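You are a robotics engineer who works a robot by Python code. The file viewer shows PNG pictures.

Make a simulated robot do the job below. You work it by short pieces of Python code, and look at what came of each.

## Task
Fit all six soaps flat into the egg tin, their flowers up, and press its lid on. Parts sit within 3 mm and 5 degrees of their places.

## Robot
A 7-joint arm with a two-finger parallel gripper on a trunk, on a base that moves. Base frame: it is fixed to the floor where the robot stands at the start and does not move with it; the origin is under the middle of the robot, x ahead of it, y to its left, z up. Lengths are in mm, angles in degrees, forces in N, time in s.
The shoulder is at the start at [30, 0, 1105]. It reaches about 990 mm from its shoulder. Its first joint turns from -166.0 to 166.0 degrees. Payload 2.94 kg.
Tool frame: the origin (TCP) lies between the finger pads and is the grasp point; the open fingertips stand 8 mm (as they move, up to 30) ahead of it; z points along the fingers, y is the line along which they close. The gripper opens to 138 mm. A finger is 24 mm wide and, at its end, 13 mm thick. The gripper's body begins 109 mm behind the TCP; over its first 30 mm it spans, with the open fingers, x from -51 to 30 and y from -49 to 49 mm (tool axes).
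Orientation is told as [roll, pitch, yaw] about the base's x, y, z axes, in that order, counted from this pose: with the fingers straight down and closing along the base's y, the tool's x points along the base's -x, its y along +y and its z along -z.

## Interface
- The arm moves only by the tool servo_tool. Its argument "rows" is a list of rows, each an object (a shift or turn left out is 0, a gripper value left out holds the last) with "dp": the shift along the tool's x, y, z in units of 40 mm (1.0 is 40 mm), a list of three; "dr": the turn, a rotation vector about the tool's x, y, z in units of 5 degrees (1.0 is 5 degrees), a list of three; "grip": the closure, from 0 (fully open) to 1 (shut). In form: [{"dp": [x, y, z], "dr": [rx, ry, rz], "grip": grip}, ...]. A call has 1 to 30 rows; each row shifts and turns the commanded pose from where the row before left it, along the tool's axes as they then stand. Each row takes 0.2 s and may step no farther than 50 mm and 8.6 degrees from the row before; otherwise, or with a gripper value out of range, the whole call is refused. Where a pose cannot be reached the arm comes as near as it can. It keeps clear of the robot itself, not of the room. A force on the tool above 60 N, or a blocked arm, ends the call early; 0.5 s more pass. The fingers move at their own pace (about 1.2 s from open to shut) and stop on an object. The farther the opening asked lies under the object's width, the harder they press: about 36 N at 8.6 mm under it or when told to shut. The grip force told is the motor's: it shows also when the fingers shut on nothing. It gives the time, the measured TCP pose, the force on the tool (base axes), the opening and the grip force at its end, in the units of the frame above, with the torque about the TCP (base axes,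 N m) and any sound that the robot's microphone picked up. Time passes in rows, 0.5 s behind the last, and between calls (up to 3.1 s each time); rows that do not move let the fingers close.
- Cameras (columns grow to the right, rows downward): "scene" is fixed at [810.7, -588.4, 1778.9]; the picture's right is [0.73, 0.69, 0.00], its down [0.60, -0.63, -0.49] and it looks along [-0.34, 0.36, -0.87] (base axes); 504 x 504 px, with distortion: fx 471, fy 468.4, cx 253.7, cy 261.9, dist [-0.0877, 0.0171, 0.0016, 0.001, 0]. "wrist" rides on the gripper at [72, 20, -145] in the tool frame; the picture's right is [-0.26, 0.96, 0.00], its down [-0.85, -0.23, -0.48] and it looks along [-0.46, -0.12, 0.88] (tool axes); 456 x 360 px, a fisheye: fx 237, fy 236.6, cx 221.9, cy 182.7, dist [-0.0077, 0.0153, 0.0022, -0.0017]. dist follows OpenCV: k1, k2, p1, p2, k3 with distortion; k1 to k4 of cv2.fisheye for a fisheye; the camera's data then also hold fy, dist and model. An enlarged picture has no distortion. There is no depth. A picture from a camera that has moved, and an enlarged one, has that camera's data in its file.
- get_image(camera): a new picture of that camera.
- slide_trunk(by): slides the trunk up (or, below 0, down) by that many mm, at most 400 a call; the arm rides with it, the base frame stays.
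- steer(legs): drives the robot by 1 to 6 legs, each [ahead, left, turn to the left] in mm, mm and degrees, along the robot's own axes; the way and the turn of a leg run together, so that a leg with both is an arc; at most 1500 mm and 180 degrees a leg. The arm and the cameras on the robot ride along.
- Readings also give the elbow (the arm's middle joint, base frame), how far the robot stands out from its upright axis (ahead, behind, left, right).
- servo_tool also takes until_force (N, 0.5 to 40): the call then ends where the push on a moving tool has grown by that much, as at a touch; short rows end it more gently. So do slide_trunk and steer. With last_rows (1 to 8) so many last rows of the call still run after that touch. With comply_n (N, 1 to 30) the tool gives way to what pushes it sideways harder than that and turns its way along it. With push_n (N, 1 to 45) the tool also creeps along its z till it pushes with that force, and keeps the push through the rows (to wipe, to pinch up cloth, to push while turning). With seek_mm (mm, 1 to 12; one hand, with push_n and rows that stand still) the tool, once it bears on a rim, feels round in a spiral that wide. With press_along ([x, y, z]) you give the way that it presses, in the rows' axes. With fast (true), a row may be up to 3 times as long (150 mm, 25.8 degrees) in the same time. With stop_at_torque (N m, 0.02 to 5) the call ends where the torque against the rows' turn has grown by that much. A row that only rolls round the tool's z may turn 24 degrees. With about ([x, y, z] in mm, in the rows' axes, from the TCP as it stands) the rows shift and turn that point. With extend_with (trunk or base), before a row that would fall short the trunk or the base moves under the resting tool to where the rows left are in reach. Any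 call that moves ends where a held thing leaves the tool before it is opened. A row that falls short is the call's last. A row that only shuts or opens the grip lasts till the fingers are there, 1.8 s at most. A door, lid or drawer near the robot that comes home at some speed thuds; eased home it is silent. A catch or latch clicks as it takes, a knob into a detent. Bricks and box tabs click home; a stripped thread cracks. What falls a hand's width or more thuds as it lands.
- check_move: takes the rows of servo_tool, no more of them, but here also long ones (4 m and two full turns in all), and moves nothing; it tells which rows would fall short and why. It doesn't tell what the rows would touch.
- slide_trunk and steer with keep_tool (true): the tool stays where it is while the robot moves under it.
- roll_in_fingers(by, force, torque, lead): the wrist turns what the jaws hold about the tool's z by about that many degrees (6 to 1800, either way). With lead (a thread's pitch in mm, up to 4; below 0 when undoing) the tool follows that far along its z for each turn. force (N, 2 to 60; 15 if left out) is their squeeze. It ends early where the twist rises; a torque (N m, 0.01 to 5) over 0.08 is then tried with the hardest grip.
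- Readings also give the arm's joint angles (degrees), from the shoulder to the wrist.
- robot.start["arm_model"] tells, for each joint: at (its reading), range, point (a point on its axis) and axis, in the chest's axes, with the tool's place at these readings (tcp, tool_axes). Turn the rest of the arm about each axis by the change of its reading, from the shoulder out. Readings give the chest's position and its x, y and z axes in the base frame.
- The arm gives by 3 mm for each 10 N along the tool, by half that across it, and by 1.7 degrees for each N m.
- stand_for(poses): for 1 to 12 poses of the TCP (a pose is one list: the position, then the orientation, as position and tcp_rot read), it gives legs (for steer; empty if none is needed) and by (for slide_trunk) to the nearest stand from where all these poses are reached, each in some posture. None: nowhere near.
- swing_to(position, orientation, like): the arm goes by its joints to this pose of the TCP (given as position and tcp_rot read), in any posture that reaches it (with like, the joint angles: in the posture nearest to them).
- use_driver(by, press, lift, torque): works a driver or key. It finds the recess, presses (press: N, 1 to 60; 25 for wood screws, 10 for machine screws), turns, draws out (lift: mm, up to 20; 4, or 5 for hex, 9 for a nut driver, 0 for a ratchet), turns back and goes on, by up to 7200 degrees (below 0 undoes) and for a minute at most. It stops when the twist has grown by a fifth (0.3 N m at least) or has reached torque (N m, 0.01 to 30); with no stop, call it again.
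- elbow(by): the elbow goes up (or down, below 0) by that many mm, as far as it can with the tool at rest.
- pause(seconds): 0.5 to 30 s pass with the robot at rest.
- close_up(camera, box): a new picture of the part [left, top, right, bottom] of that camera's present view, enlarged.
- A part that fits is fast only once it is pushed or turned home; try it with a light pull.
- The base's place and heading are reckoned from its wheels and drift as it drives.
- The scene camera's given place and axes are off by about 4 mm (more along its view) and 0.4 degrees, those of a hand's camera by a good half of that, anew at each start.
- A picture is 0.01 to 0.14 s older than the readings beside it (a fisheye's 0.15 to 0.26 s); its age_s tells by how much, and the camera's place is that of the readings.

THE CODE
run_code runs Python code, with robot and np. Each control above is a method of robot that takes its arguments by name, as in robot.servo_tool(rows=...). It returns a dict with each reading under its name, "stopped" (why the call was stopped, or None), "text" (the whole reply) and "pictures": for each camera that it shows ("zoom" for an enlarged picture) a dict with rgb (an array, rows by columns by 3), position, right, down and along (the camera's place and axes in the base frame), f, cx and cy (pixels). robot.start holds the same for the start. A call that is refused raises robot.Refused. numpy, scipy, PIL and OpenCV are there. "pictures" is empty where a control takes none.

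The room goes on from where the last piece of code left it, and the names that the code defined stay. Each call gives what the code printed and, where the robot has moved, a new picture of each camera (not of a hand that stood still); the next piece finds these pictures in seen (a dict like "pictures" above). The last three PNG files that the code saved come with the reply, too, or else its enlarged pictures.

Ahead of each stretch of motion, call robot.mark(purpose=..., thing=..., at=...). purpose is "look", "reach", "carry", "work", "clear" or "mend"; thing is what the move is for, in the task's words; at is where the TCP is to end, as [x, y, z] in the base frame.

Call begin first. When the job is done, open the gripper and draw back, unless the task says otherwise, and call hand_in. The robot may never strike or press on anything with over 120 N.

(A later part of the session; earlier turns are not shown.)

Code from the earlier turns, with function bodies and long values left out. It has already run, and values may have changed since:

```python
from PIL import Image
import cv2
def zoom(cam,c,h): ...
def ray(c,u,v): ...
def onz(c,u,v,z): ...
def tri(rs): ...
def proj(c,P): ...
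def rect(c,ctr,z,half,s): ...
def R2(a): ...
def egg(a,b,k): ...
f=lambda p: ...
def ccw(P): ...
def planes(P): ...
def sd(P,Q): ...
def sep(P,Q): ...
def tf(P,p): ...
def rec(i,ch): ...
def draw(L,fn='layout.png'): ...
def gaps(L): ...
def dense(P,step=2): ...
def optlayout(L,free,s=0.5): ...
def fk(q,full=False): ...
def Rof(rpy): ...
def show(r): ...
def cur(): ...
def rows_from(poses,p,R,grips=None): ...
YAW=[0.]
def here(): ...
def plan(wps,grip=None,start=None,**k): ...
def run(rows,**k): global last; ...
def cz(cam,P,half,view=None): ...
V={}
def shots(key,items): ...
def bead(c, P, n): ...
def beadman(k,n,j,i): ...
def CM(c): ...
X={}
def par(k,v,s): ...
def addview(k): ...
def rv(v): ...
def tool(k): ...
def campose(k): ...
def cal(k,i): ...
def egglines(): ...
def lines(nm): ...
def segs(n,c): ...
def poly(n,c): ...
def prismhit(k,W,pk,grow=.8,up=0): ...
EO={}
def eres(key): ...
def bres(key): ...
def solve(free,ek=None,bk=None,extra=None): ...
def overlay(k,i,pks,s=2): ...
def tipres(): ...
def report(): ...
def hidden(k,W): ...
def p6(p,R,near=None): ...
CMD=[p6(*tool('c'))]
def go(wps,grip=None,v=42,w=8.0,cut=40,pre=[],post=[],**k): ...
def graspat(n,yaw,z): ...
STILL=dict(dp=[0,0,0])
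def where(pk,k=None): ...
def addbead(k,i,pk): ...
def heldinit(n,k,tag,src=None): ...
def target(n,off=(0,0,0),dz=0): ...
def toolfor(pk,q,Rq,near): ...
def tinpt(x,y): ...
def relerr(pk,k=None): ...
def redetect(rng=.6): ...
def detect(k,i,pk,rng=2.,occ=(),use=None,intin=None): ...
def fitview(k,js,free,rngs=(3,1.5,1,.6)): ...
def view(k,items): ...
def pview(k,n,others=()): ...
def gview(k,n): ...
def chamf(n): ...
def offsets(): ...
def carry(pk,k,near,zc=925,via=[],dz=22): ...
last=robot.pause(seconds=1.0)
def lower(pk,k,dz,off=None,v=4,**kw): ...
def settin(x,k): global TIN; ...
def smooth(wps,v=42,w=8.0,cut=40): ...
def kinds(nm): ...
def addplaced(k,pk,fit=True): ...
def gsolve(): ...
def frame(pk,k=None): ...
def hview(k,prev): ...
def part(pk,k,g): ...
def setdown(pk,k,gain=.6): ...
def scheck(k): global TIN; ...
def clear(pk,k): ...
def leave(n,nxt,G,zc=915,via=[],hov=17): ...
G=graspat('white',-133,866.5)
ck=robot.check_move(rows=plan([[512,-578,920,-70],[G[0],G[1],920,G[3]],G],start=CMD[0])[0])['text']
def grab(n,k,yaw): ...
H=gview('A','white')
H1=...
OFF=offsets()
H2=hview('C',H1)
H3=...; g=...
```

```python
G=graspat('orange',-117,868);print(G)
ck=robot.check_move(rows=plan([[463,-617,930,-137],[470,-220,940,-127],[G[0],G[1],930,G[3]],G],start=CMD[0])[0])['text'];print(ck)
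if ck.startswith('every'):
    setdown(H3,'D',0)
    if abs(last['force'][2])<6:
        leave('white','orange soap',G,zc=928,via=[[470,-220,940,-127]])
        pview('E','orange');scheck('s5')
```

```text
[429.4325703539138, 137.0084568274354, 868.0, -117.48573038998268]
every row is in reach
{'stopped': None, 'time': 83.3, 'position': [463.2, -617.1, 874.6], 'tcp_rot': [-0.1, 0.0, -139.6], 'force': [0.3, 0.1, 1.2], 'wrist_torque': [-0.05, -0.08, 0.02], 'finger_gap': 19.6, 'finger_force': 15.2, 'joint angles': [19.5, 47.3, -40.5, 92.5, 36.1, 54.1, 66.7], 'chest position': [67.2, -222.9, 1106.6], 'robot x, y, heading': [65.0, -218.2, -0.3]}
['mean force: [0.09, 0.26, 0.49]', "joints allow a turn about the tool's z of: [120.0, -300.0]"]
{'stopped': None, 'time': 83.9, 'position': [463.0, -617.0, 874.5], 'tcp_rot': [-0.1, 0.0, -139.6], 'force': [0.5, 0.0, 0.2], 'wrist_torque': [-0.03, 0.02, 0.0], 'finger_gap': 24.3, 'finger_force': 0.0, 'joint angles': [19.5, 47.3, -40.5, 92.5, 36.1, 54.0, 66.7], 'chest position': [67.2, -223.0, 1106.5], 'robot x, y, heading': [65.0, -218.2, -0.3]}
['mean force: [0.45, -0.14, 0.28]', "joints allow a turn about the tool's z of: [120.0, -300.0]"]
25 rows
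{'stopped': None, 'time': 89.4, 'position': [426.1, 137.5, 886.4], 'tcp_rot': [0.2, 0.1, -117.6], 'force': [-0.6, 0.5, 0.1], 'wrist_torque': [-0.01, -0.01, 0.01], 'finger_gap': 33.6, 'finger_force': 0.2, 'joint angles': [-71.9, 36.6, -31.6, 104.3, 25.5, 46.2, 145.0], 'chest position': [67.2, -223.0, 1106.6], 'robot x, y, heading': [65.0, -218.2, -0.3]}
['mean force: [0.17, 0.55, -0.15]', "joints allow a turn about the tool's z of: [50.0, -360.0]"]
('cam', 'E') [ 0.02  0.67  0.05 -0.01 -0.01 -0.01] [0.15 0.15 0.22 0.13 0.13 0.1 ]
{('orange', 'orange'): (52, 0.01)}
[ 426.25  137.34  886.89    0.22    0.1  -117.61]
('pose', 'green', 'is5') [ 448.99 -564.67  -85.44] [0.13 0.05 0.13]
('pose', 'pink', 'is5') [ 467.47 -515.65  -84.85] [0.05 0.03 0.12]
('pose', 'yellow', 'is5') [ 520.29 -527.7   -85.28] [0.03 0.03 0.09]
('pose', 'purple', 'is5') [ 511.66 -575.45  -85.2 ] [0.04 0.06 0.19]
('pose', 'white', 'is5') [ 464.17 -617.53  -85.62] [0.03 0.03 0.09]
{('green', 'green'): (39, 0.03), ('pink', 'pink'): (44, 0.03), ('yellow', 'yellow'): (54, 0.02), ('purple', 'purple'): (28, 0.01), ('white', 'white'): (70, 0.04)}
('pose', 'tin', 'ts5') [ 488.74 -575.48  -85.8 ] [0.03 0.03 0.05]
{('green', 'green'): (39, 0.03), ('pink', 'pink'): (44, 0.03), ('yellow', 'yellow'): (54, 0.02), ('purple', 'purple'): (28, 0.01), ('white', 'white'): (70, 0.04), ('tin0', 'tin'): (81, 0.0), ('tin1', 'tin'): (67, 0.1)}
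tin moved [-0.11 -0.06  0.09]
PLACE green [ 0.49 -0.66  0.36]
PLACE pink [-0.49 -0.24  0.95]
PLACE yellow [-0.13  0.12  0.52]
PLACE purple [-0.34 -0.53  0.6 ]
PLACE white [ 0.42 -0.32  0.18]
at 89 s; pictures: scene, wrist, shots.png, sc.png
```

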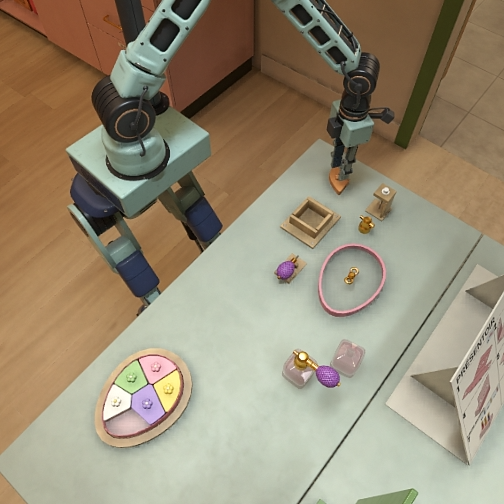

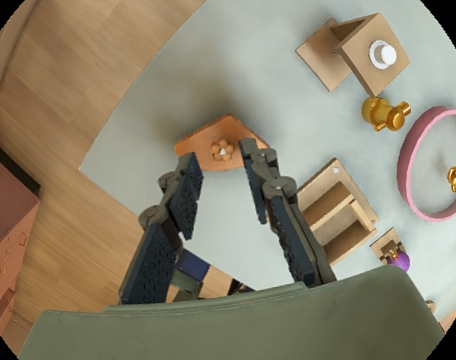

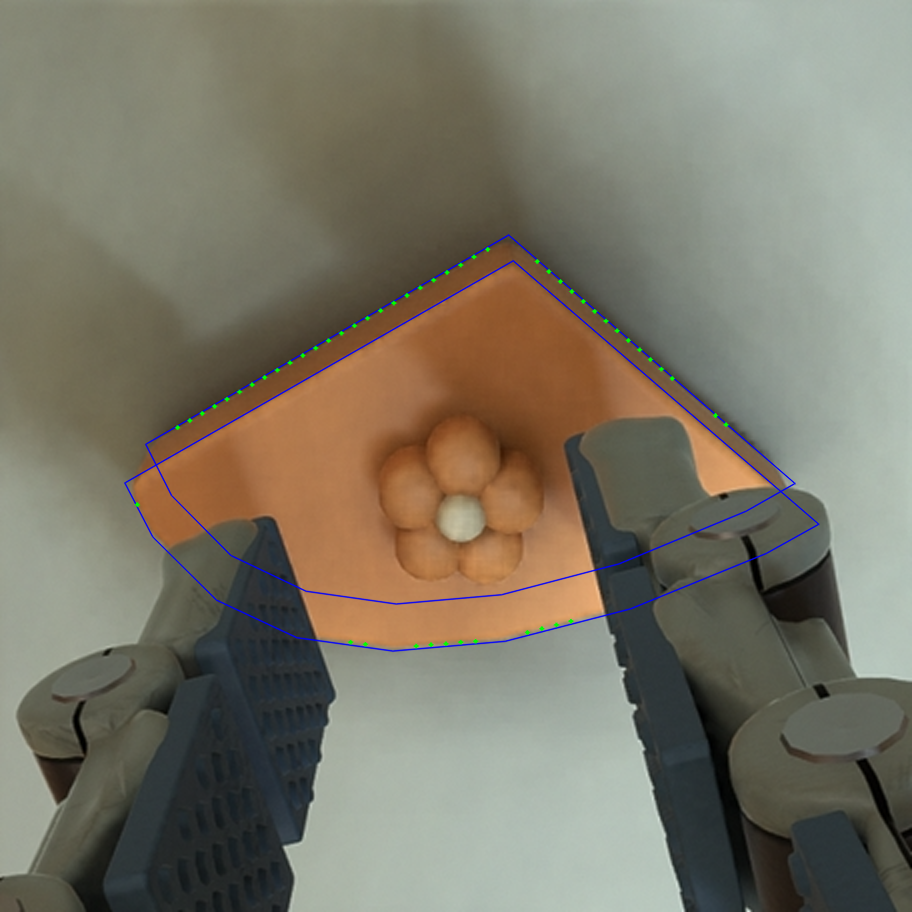

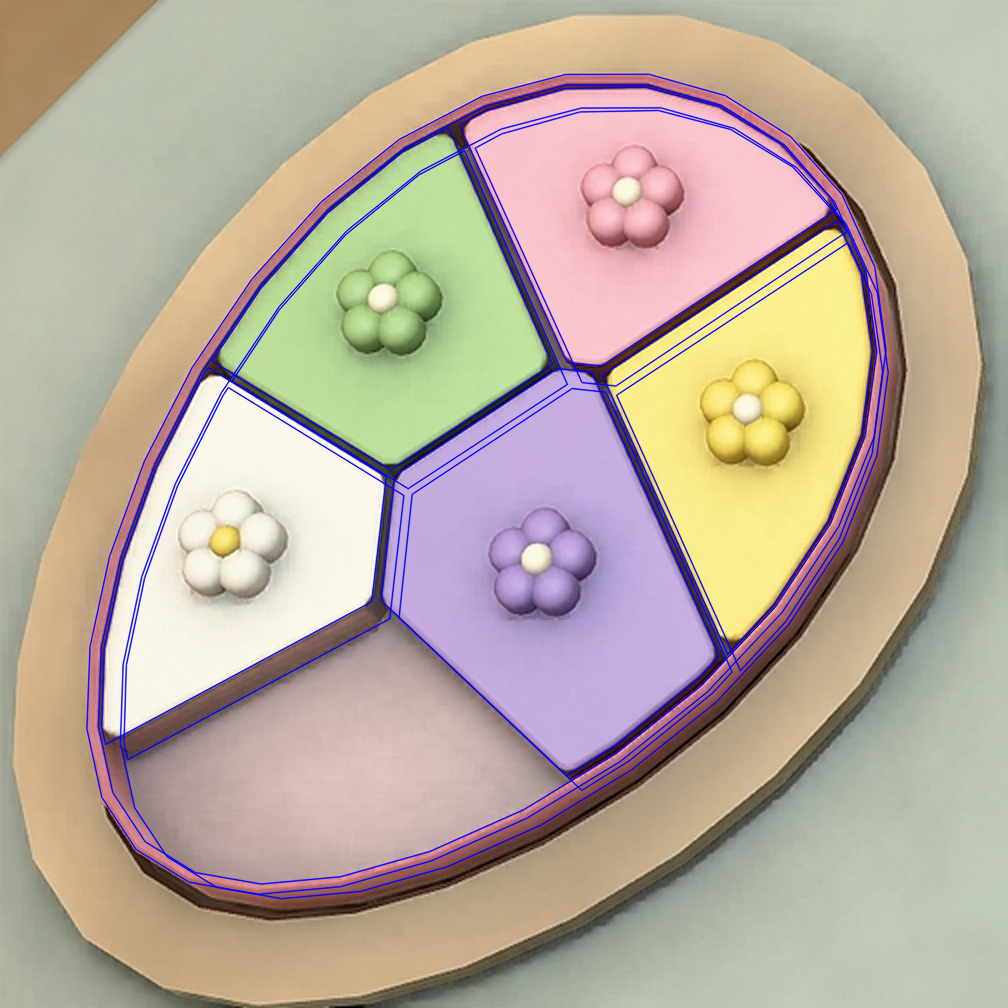

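```python
V['E']['lid']=cz('wrist',[632,-72,842],105);V['E']['knob']=cz('wrist',[632,-72,855],40)
for i,c in enumerate([(338,296),(364,262)]): V['s']['lid%d'%i]=dict(zoom('scene',c,27),cam='scene')
V['s']['knob']=dict(zoom('scene',(352,277),12),cam='scene')
grab('orange','E',-117)
H=gview('F','orange');OFF=offsets()
if 18.5<last['finger_gap']<21 and X[H][2]<31.5:
    carry(H,'F',-32,zc=945,via=[[470,-220,950,-77]],dz=27)
    H1=hview('G',H);clear(H1,'G')
```

```text
6 rows to [ 428.48  137.11  865.86    0.      0.   -117.49]
{'stopped': None, 'time': 90.9, 'position': [431.5, 136.0, 866.5], 'tcp_rot': [-0.2, -0.1, -117.3], 'force': [-0.2, 0.5, 0.8], 'wrist_torque': [-0.01, -0.05, -0.03], 'finger_gap': 33.6, 'finger_force': 0.0, 'joint angles': [-70.1, 39.0, -30.0, 103.9, 27.0, 44.6, 143.1], 'chest position': [67.2, -223.0, 1106.6], 'robot x, y, heading': [65.0, -218.2, -0.3]}
["joints allow a turn about the tool's z of: [50.0, -360.0]"]
{'stopped': None, 'time': 92.1, 'position': [430.4, 136.9, 866.2], 'tcp_rot': [-0.1, -0.1, -117.3], 'force': [0.3, -0.7, 0.1], 'wrist_torque': [0.01, 0.01, -0.05], 'finger_gap': 19.7, 'finger_force': 17.7, 'joint angles': [-70.2, 38.8, -30.0, 104.2, 27.0, 44.4, 143.1], 'chest position': [67.2, -223.0, 1106.6], 'robot x, y, heading': [65.0, -218.2, -0.3]}
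['mean force: [-0.13, 0.04, 0.15]', "joints allow a turn about the tool's z of: [50.0, -360.0]"]
('pose', 'orange', 'hF') [  0.17   0.59  29.61   0.27   0.1  -54.  ] [0.11 0.07 0.26 0.28 0.33 0.1 ]
{('near', 'orange'): (53, 0.02)}
{'green': (array([ 0.49, -0.66,  0.36]), 0.28), 'pink': (array([-0.49, -0.24,  0.95]), 0.08), 'yellow': (array([-0.13,  0.12,  0.52]), 0.58), 'purple': (array([-0.34, -0.53,  0.6 ]), 1.47), 'white': (array([ 0.42, -0.32,  0.18]), 0.47), 'orange': (array([0.29, 0.35, 0.24]), 0.5)} {('orange', 'white'): 2.06, ('orange', 'purple'): 1.98, ('yellow', 'pink'): 1.78, ('yellow', 'purple'): 1.57, ('pink', 'green'): 2.23, ('pink', 'purple'): 1.44, ('white', 'green'): 1.43, ('white', 'purple'): 1.7, ('green', 'purple'): 1.34}
25 rows to [ 510.07 -631.44  900.87    0.      0.    -31.56]
{'stopped': None, 'time': 97.6, 'position': [512.4, -631.4, 898.3], 'tcp_rot': [0.1, 0.1, -31.3], 'force': [0.7, -0.6, -0.4], 'wrist_torque': [-0.01, -0.01, -0.02], 'finger_gap': 19.7, 'finger_force': 17.3, 'joint angles': [28.1, 46.7, -26.3, 80.6, 22.4, 58.0, -27.9], 'chest position': [67.2, -223.0, 1106.1], 'robot x, y, heading': [65.0, -218.2, -0.3]}
['mean force: [0.19, 0.27, -0.46]', "joints allow a turn about the tool's z of: [220.0, -190.0]"]
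('pose', 'orange', 'hG') [  0.19   0.66  29.45   0.03   0.22 -54.05] [0.12 0.07 0.32 0.29 0.39 0.1 ]
('cam', 'G') [ 0.69  0.02 -0.46 -0.2   0.21 -0.06] [0.17 0.19 0.15 0.12 0.12 0.05]
{('near', 'orange'): (53, 0.01), ('near', 'tin'): (14, 0.09), ('tin', 'tin'): (136, 0.05), ('tinA', 'tin'): (31, 0.05), ('tinB', 'tin'): (97, 0.04)}
ERR rim [ 0.33  2.5  24.15 -0.39  0.12  0.36] [ 512.31 -631.37  897.87   -0.17    0.17  -31.39]
('cam', 'G') [ 0.51  0.05 -0.42 -0.22  0.14 -0.12] [0.07 0.05 0.06 0.04 0.05 0.01]
{('near', 'orange'): (53, 0.01), ('near', 'tin'): (14, 0.05), ('tin', 'tin'): (136, 0.05), ('tinA', 'tin'): (31, 0.09), ('tinB', 'tin'): (97, 0.04), ('green', 'green'): (70, 0.05), ('pink', 'pink'): (54, 0.05), ('yellow', 'yellow'): (56, 0.01), ('purple', 'purple'): (65, 0.03), ('white', 'white'): (60, 0.07)}
{'near': array([-0.04,  0.03]), 'green': array([0.06, 0.19]), 'pink': array([-0.01, -0.15]), 'yellow': array([0.01, 0.01]), 'purple': array([ 0.04, -0.1 ]), 'white': array([-0.06, -0.24])}
ERR all [ 0.3   2.35 24.19 -0.33  0.09  0.3 ] [ 512.13 -631.34  897.91   -0.16    0.1   -31.45] want [0.29 0.35 0.24]
CLEAR {'purple': 1.98, 'white': 3.91, 'wall': -1.16}
at 98 s; pictures: scene, wrist, shots.png
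```

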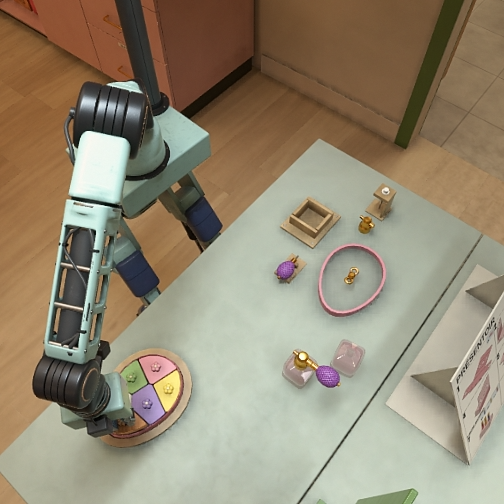

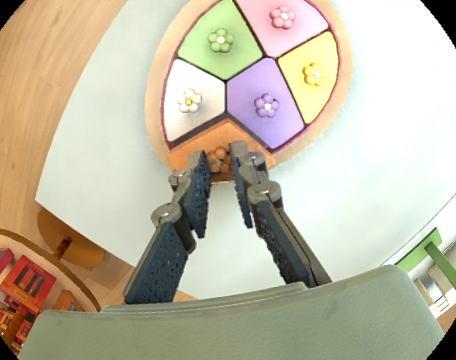

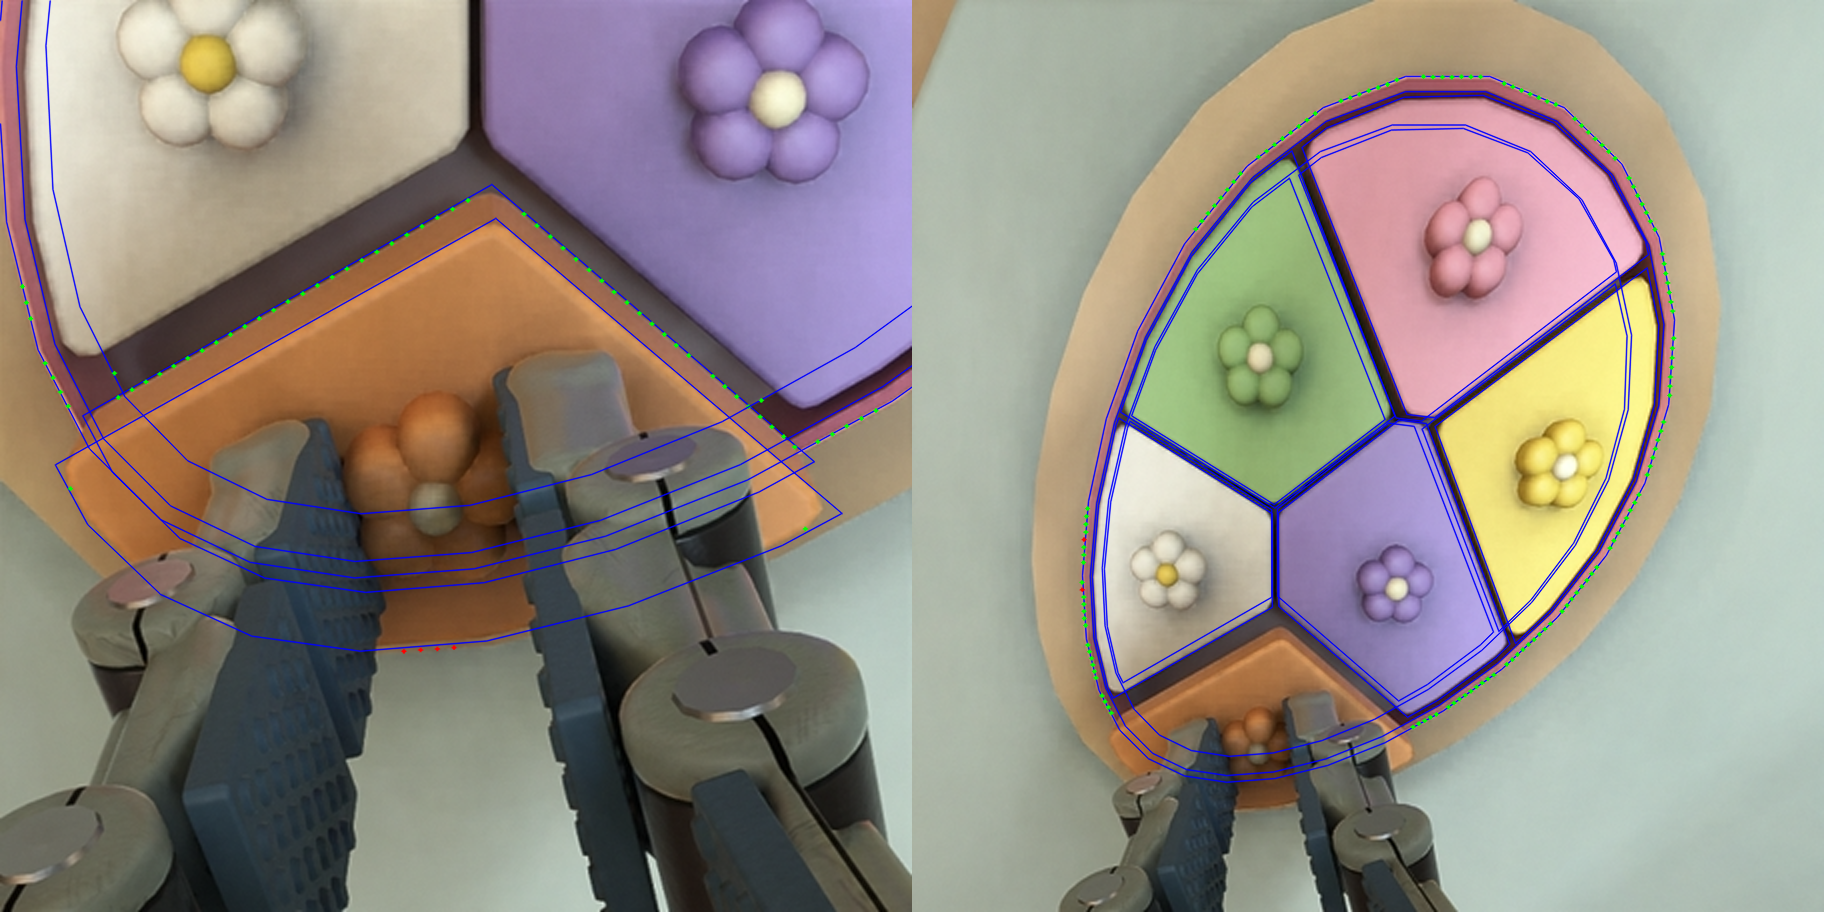

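```python
OFF['orange']=np.array([.05,.05,.25])
lower(H1,'G',18.2,off=part(H1,'G',.8),v=3.)
H2=hview('I',H1);g=clear(H2,'I')
if min(v for a,v in g.items() if a!='wall')>.5 and g['wall']>-.3:
    lower(H2,'I',3.0,off=part(H2,'I',.7),v=3.5)
    H3=hview('J',H2);g=clear(H3,'J')
```

```text
5 rows to [ 510.28 -631.27  891.91   -0.16    0.1   -31.49]
{'stopped': None, 'time': 99.2, 'position': [512.2, -631.5, 893.9], 'tcp_rot': [0.1, 0.1, -31.4], 'force': [0.5, 0.8, -0.3], 'wrist_torque': [0.01, 0.0, 0.01], 'finger_gap': 19.7, 'finger_force': 17.6, 'joint angles': [28.2, 47.0, -26.1, 80.8, 22.5, 57.4, -28.0], 'chest position': [67.3, -223.0, 1106.1], 'robot x, y, heading': [65.0, -218.2, -0.3]}
['mean force: [-0.29, 0.03, -0.51]', "joints allow a turn about the tool's z of: [220.0, -190.0]"]
('pose', 'orange', 'hI') [  0.23   0.64  29.44   0.11   0.05 -54.03] [0.1  0.07 0.23 0.28 0.36 0.1 ]
('cam', 'I') [ 0.3   0.78 -0.38 -0.14  0.2   0.09] [0.17 0.18 0.15 0.12 0.12 0.05]
{('near', 'orange'): (53, 0.02), ('near', 'tin'): (11, 0.09), ('tin', 'tin'): (136, 0.05), ('tinA', 'tin'): (30, 0.05), ('tinB', 'tin'): (97, 0.04)}
ERR rim [ 0.07  2.15 19.53 -0.15  0.09  0.43] [ 511.96 -631.14  893.23   -0.12    0.13  -31.33]
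('cam', 'I') [ 0.26  0.75 -0.33 -0.14  0.19  0.07] [0.06 0.05 0.06 0.04 0.05 0.01]
{('near', 'orange'): (53, 0.02), ('near', 'tin'): (11, 0.06), ('tin', 'tin'): (136, 0.05), ('tinA', 'tin'): (30, 0.09), ('tinB', 'tin'): (97, 0.05), ('green', 'green'): (71, 0.06), ('pink', 'pink'): (54, 0.04), ('yellow', 'yellow'): (56, 0.01), ('purple', 'purple'): (69, 0.08), ('white', 'white'): (60, 0.04)}
{'near': array([0.02, 0.03]), 'green': array([0.02, 0.18]), 'pink': array([-0.07, -0.1 ]), 'yellow': array([0.07, 0.04]), 'purple': array([ 0.03, -0.02]), 'white': array([-0.05, -0.21])}
ERR all [ 0.1   2.11 19.57 -0.14  0.1   0.41] [ 511.92 -631.18  893.27   -0.11    0.12  -31.36] want [0.05 0.05 0.25]
CLEAR {'purple': 1.81, 'white': 3.58, 'wall': -0.82}
at 99 s; pictures: scene, wrist, shots.png
```

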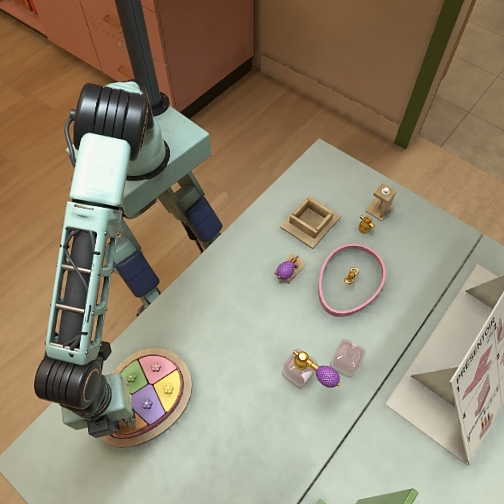

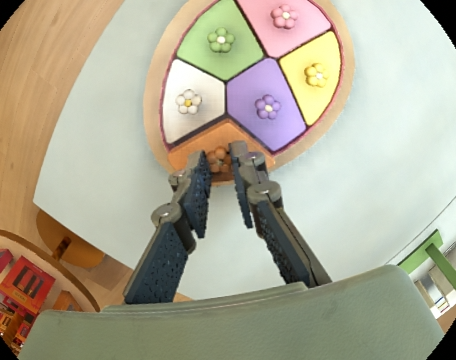

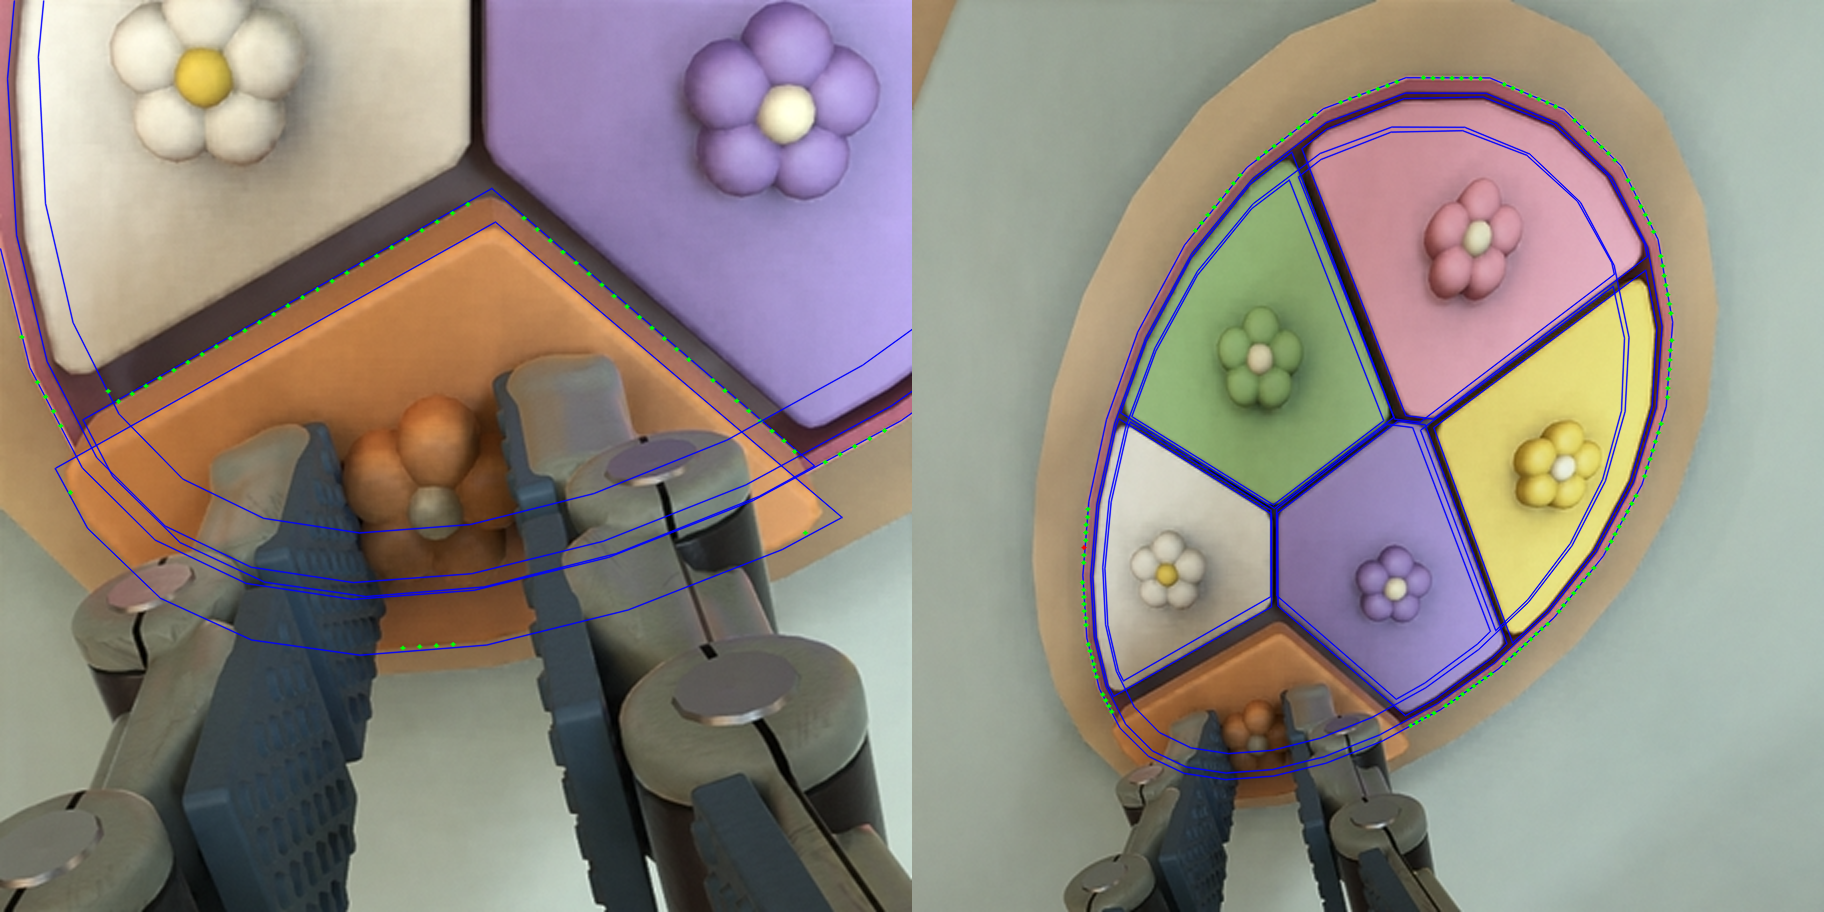

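```python
lower(H2,'I',17.6,off=part(H2,'I',.8),v=2.)
H3=hview('J',H2);g=clear(H3,'J')
if min(v for a,v in g.items() if a!='wall')>.5 and g['wall']>-.3:
    lower(H3,'J',3.0,off=part(H3,'J',.6),v=3.5)
    H4=hview('K',H3);g=clear(H4,'K')
```

```text
3 rows to [ 510.27 -631.26  891.3    -0.11    0.12  -31.49]
{'stopped': None, 'time': 100.4, 'position': [508.8, -631.4, 891.6], 'tcp_rot': [0.1, 0.1, -31.4], 'force': [0.1, -0.3, -0.9], 'wrist_torque': [-0.01, -0.01, 0.01], 'finger_gap': 19.7, 'finger_force': 17.6, 'joint angles': [28.3, 47.0, -26.1, 81.1, 22.6, 57.1, -28.2], 'chest position': [67.3, -223.0, 1106.1], 'robot x, y, heading': [65.0, -218.2, -0.3]}
['mean force: [-0.14, -0.02, -0.91]', "joints allow a turn about the tool's z of: [220.0, -190.0]"]
('pose', 'orange', 'hJ') [  0.23   0.63  29.45   0.06   0.22 -54.04] [0.1  0.07 0.23 0.28 0.36 0.1 ]
('cam', 'J') [ 0.89  0.56 -0.33 -0.14  0.18  0.09] [0.16 0.18 0.15 0.12 0.12 0.05]
{('near', 'orange'): (53, 0.02), ('near', 'tin'): (13, 0.05), ('tin', 'tin'): (135, 0.05), ('tinA', 'tin'): (28, 0.05), ('tinB', 'tin'): (97, 0.04)}
ERR rim [ 0.31  0.43 18.04 -0.32  0.15  0.45] [ 510.27 -631.5   891.75   -0.12    0.13  -31.31]
('cam', 'J') [ 0.69  0.53 -0.3  -0.14  0.09  0.03] [0.06 0.05 0.06 0.04 0.05 0.02]
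{('near', 'orange'): (53, 0.02), ('near', 'tin'): (13, 0.03), ('tin', 'tin'): (135, 0.05), ('tinA', 'tin'): (28, 0.1), ('tinB', 'tin'): (97, 0.04), ('green', 'green'): (68, 0.04), ('pink', 'pink'): (54, 0.05), ('yellow', 'yellow'): (45, 0.01), ('purple', 'purple'): (65, 0.05), ('white', 'white'): (60, 0.06)}
{'near': array([-0.  ,  0.02]), 'green': array([0.09, 0.17]), 'pink': array([ 0.02, -0.16]), 'yellow': array([0.08, 0.07]), 'purple': array([-0.  , -0.04]), 'white': array([-0.09, -0.17])}
ERR all [ 0.32  0.27 18.08 -0.23  0.15  0.38] [ 510.07 -631.53  891.79   -0.07    0.06  -31.38] want [0.05 0.05 0.25]
CLEAR {'purple': 2.05, 'white': 1.96, 'wall': 0.46}
7 rows to [ 509.92 -631.37  876.71   -0.07    0.06  -31.45]
{'stopped': None, 'time': 102.4, 'position': [509.2, -630.6, 874.1], 'tcp_rot': [0.1, 0.1, -31.4], 'force': [-1.0, 0.1, 0.0], 'wrist_torque': [-0.02, 0.01, 0.01], 'finger_gap': 19.7, 'finger_force': 16.8, 'joint angles': [28.6, 48.4, -25.4, 81.7, 23.1, 55.2, -28.6], 'chest position': [67.3, -223.0, 1106.1], 'robot x, y, heading': [65.0, -218.2, -0.3]}
['mean force: [0.85, -0.29, -0.33]', "joints allow a turn about the tool's z of: [220.0, -190.0]"]
('pose', 'orange', 'hK') [  0.2    0.6   29.37  -0.05  -0.05 -54.04] [0.19 0.14 0.36 0.44 0.43 0.48]
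('cam', 'K') [-0.4   0.3   0.88 -0.2   0.29  0.03] [0.12 0.14 0.14 0.11 0.11 0.05]
{('near', 'orange'): (6, 0.02), ('near', 'tin'): (14, 0.09), ('tin', 'tin'): (171, 0.05), ('tinA', 'tin'): (45, 0.0), ('tinB', 'tin'): (100, 0.02)}
ERR rim [-0.29 -0.11  1.49 -0.29 -0.11  0.42] [ 509.74 -630.9   875.11   -0.21    0.22  -31.34]
('cam', 'K') [-0.69  0.26  0.89 -0.16  0.02  0.02] [0.05 0.03 0.05 0.03 0.05 0.02]
{('near', 'orange'): (6, 0.02), ('near', 'tin'): (14, 0.07), ('tin', 'tin'): (171, 0.06), ('tinA', 'tin'): (45, 0.05), ('tinB', 'tin'): (100, 0.03), ('green', 'green'): (72, 0.04), ('pink', 'pink'): (54, 0.03), ('yellow', 'yellow'): (31, 0.02), ('purple', 'purple'): (58, 0.05), ('white', 'white'): (60, 0.12)}
{'near': array([-0.02,  0.03]), 'green': array([0.06, 0.19]), 'pink': array([ 0.02, -0.08]), 'yellow': array([0.05, 0.11]), 'purple': array([0.05, 0.02]), 'white': array([-0.05, -0.14])}
ERR all [-0.28 -0.26  1.5  -0.02 -0.09  0.41] [ 509.45 -630.93  875.13   -0.04    0.01  -31.35] want [0.05 0.05 0.25]
CLEAR {'purple': 1.45, 'white': 1.23, 'wall': 1.01}
at 102 s; pictures: scene, wrist, shots.png
```

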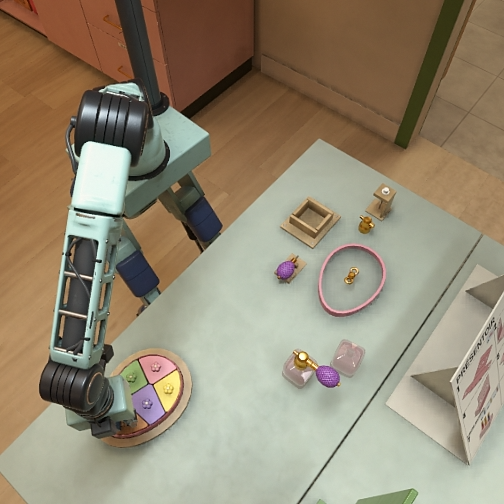

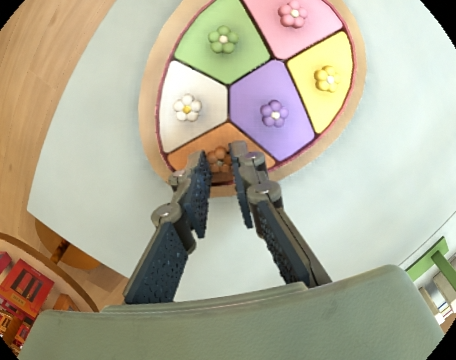

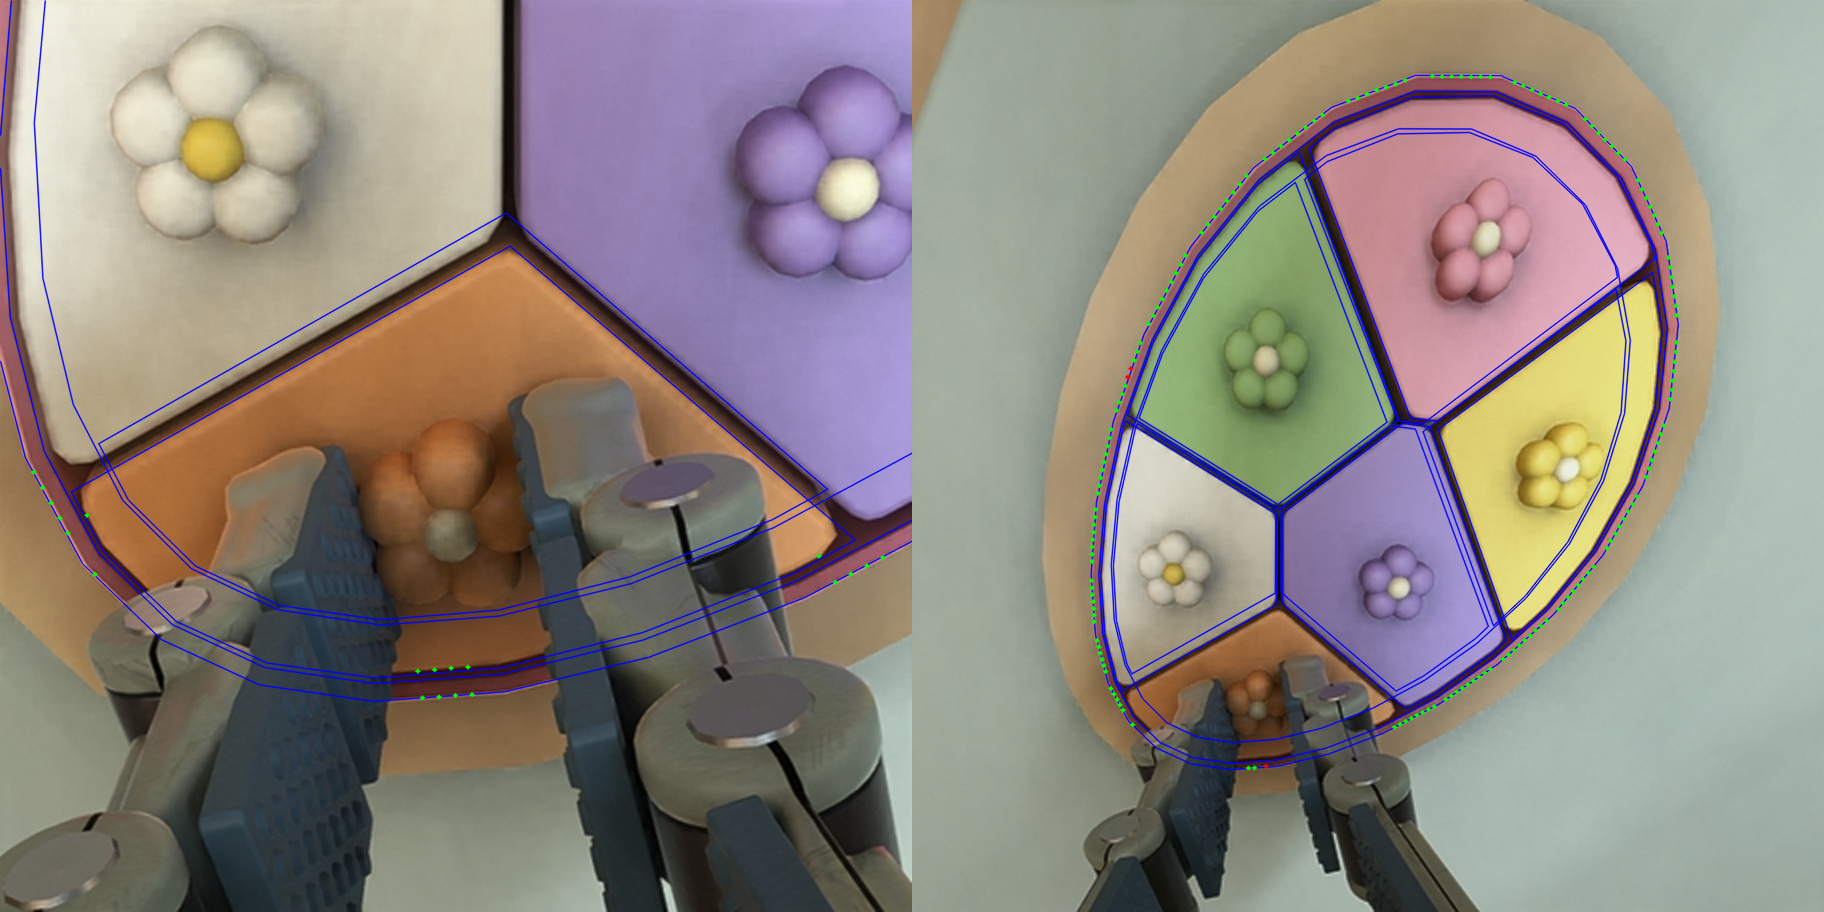

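```python
LID=('pose','lid',0);par(LID,[632,-80,-82.5,843],[20,20,10,6]);par('li',-.5,3);par('lo',4.5,3);par('lh',20,5)
LJ=[('s','lid'),('s','lid0'),('s','lid1')]
for rng in(5,4,3,2,1):
    for k,i in LJ: detect(k,i,LID,rng=rng)
    s=solve([LID,'li','lo','lh'],ek=[e for e in EO if e[2]==LID],bk=[],extra=lambda:(X[LID][3]-X['lh']-X['ztop']+X['h'])/.3)
print(X[LID],X['li'],X['lo'],X['lh'])
Image.fromarray(np.hstack([overlay('s','lid',[LID]),cv2.resize(overlay('o','lid',[LID]),(1008,1008))])).resize((1800,900),Image.LANCZOS).save('lid.png')
Image.fromarray(np.hstack([cv2.resize(V[k]['knob']['rgb'],(600,600),interpolation=cv2.INTER_CUBIC) for k in 'soE'])).save('knob.png')
```

```text
[629.88 -77.99 -78.97 840.74] [0.57] [6.] [19.7]
at 102 s; pictures: lid.png, knob.png
```

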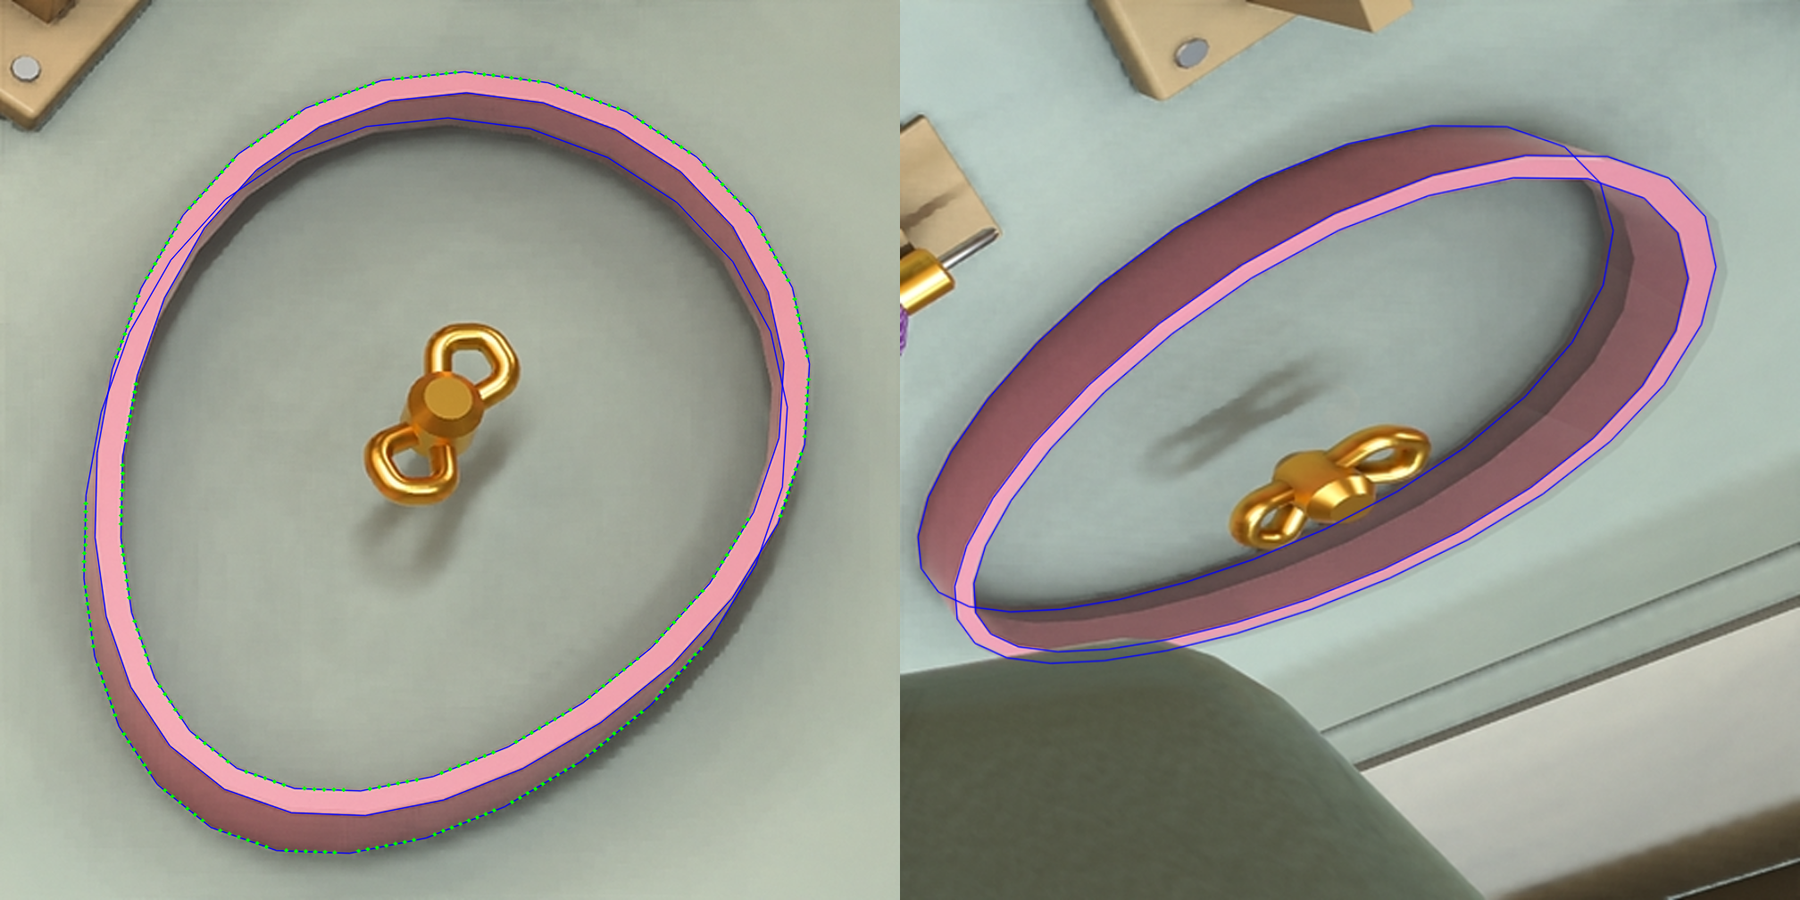

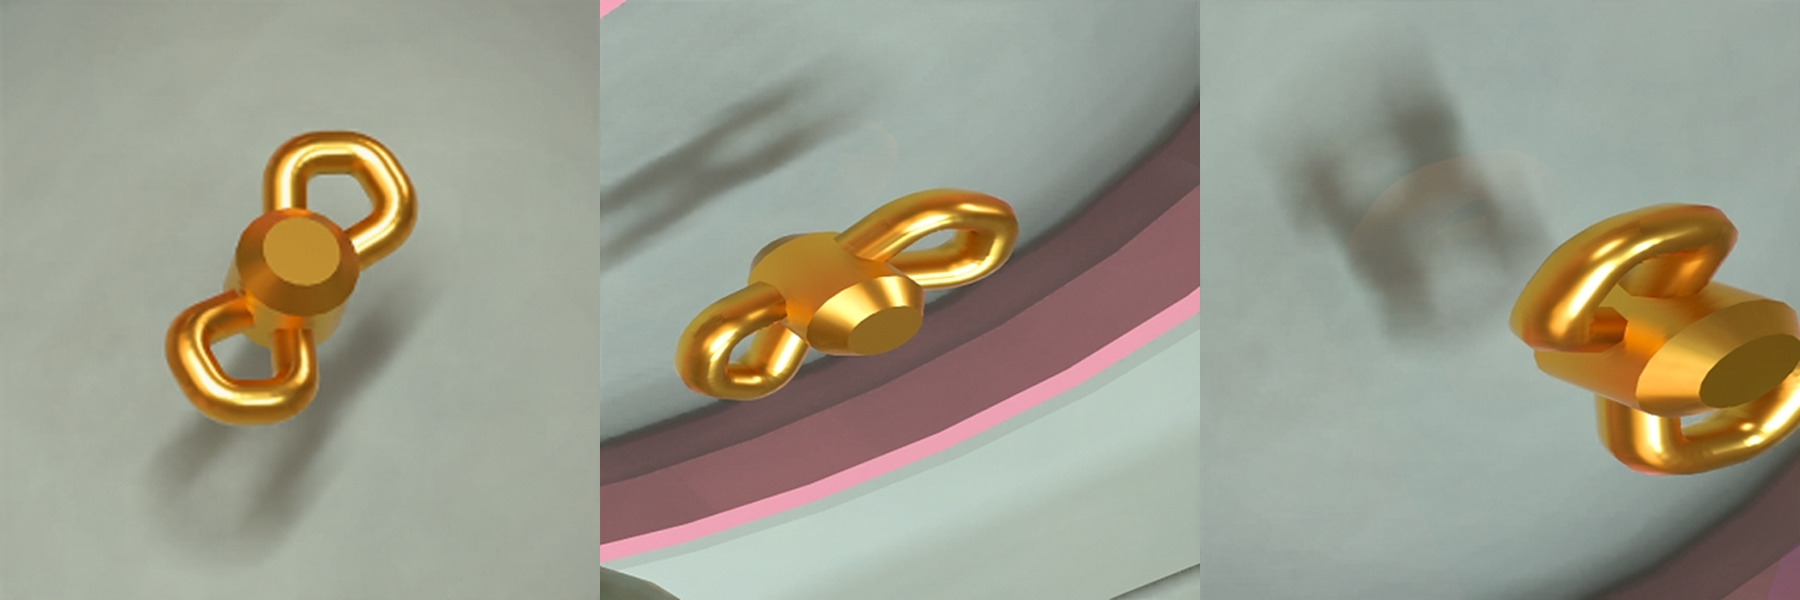

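```python
def kr(k,u,v):
    c=cal(k,'knob');s=c['rgb'].shape[0]/600;return ray(c,(u%600+.5)*s-.5,(v+.5)*s-.5)
top,e=tri([kr('s',300,252),kr('o',884,330),kr('E',1753,368)]);p,R=frame(LID);print(top,e,R.T@(top-p))
ims=[]
for z in(850,853,856):
    ims.append(np.hstack([rect(cal(k,'knob'),top,z,30,7) for k in 'soE']))
im=np.vstack(ims)
for i in range(3): im[:,210+420*i]=(255,0,0);im[210+420*i]=(255,0,0)
Image.fromarray(im).save('knob.png')
```

```text
[630.06 -77.57 858.86] [0.18, 0.35, 0.43] [-0.38  0.26 18.13]
at 102 s; pictures: knob.png
```

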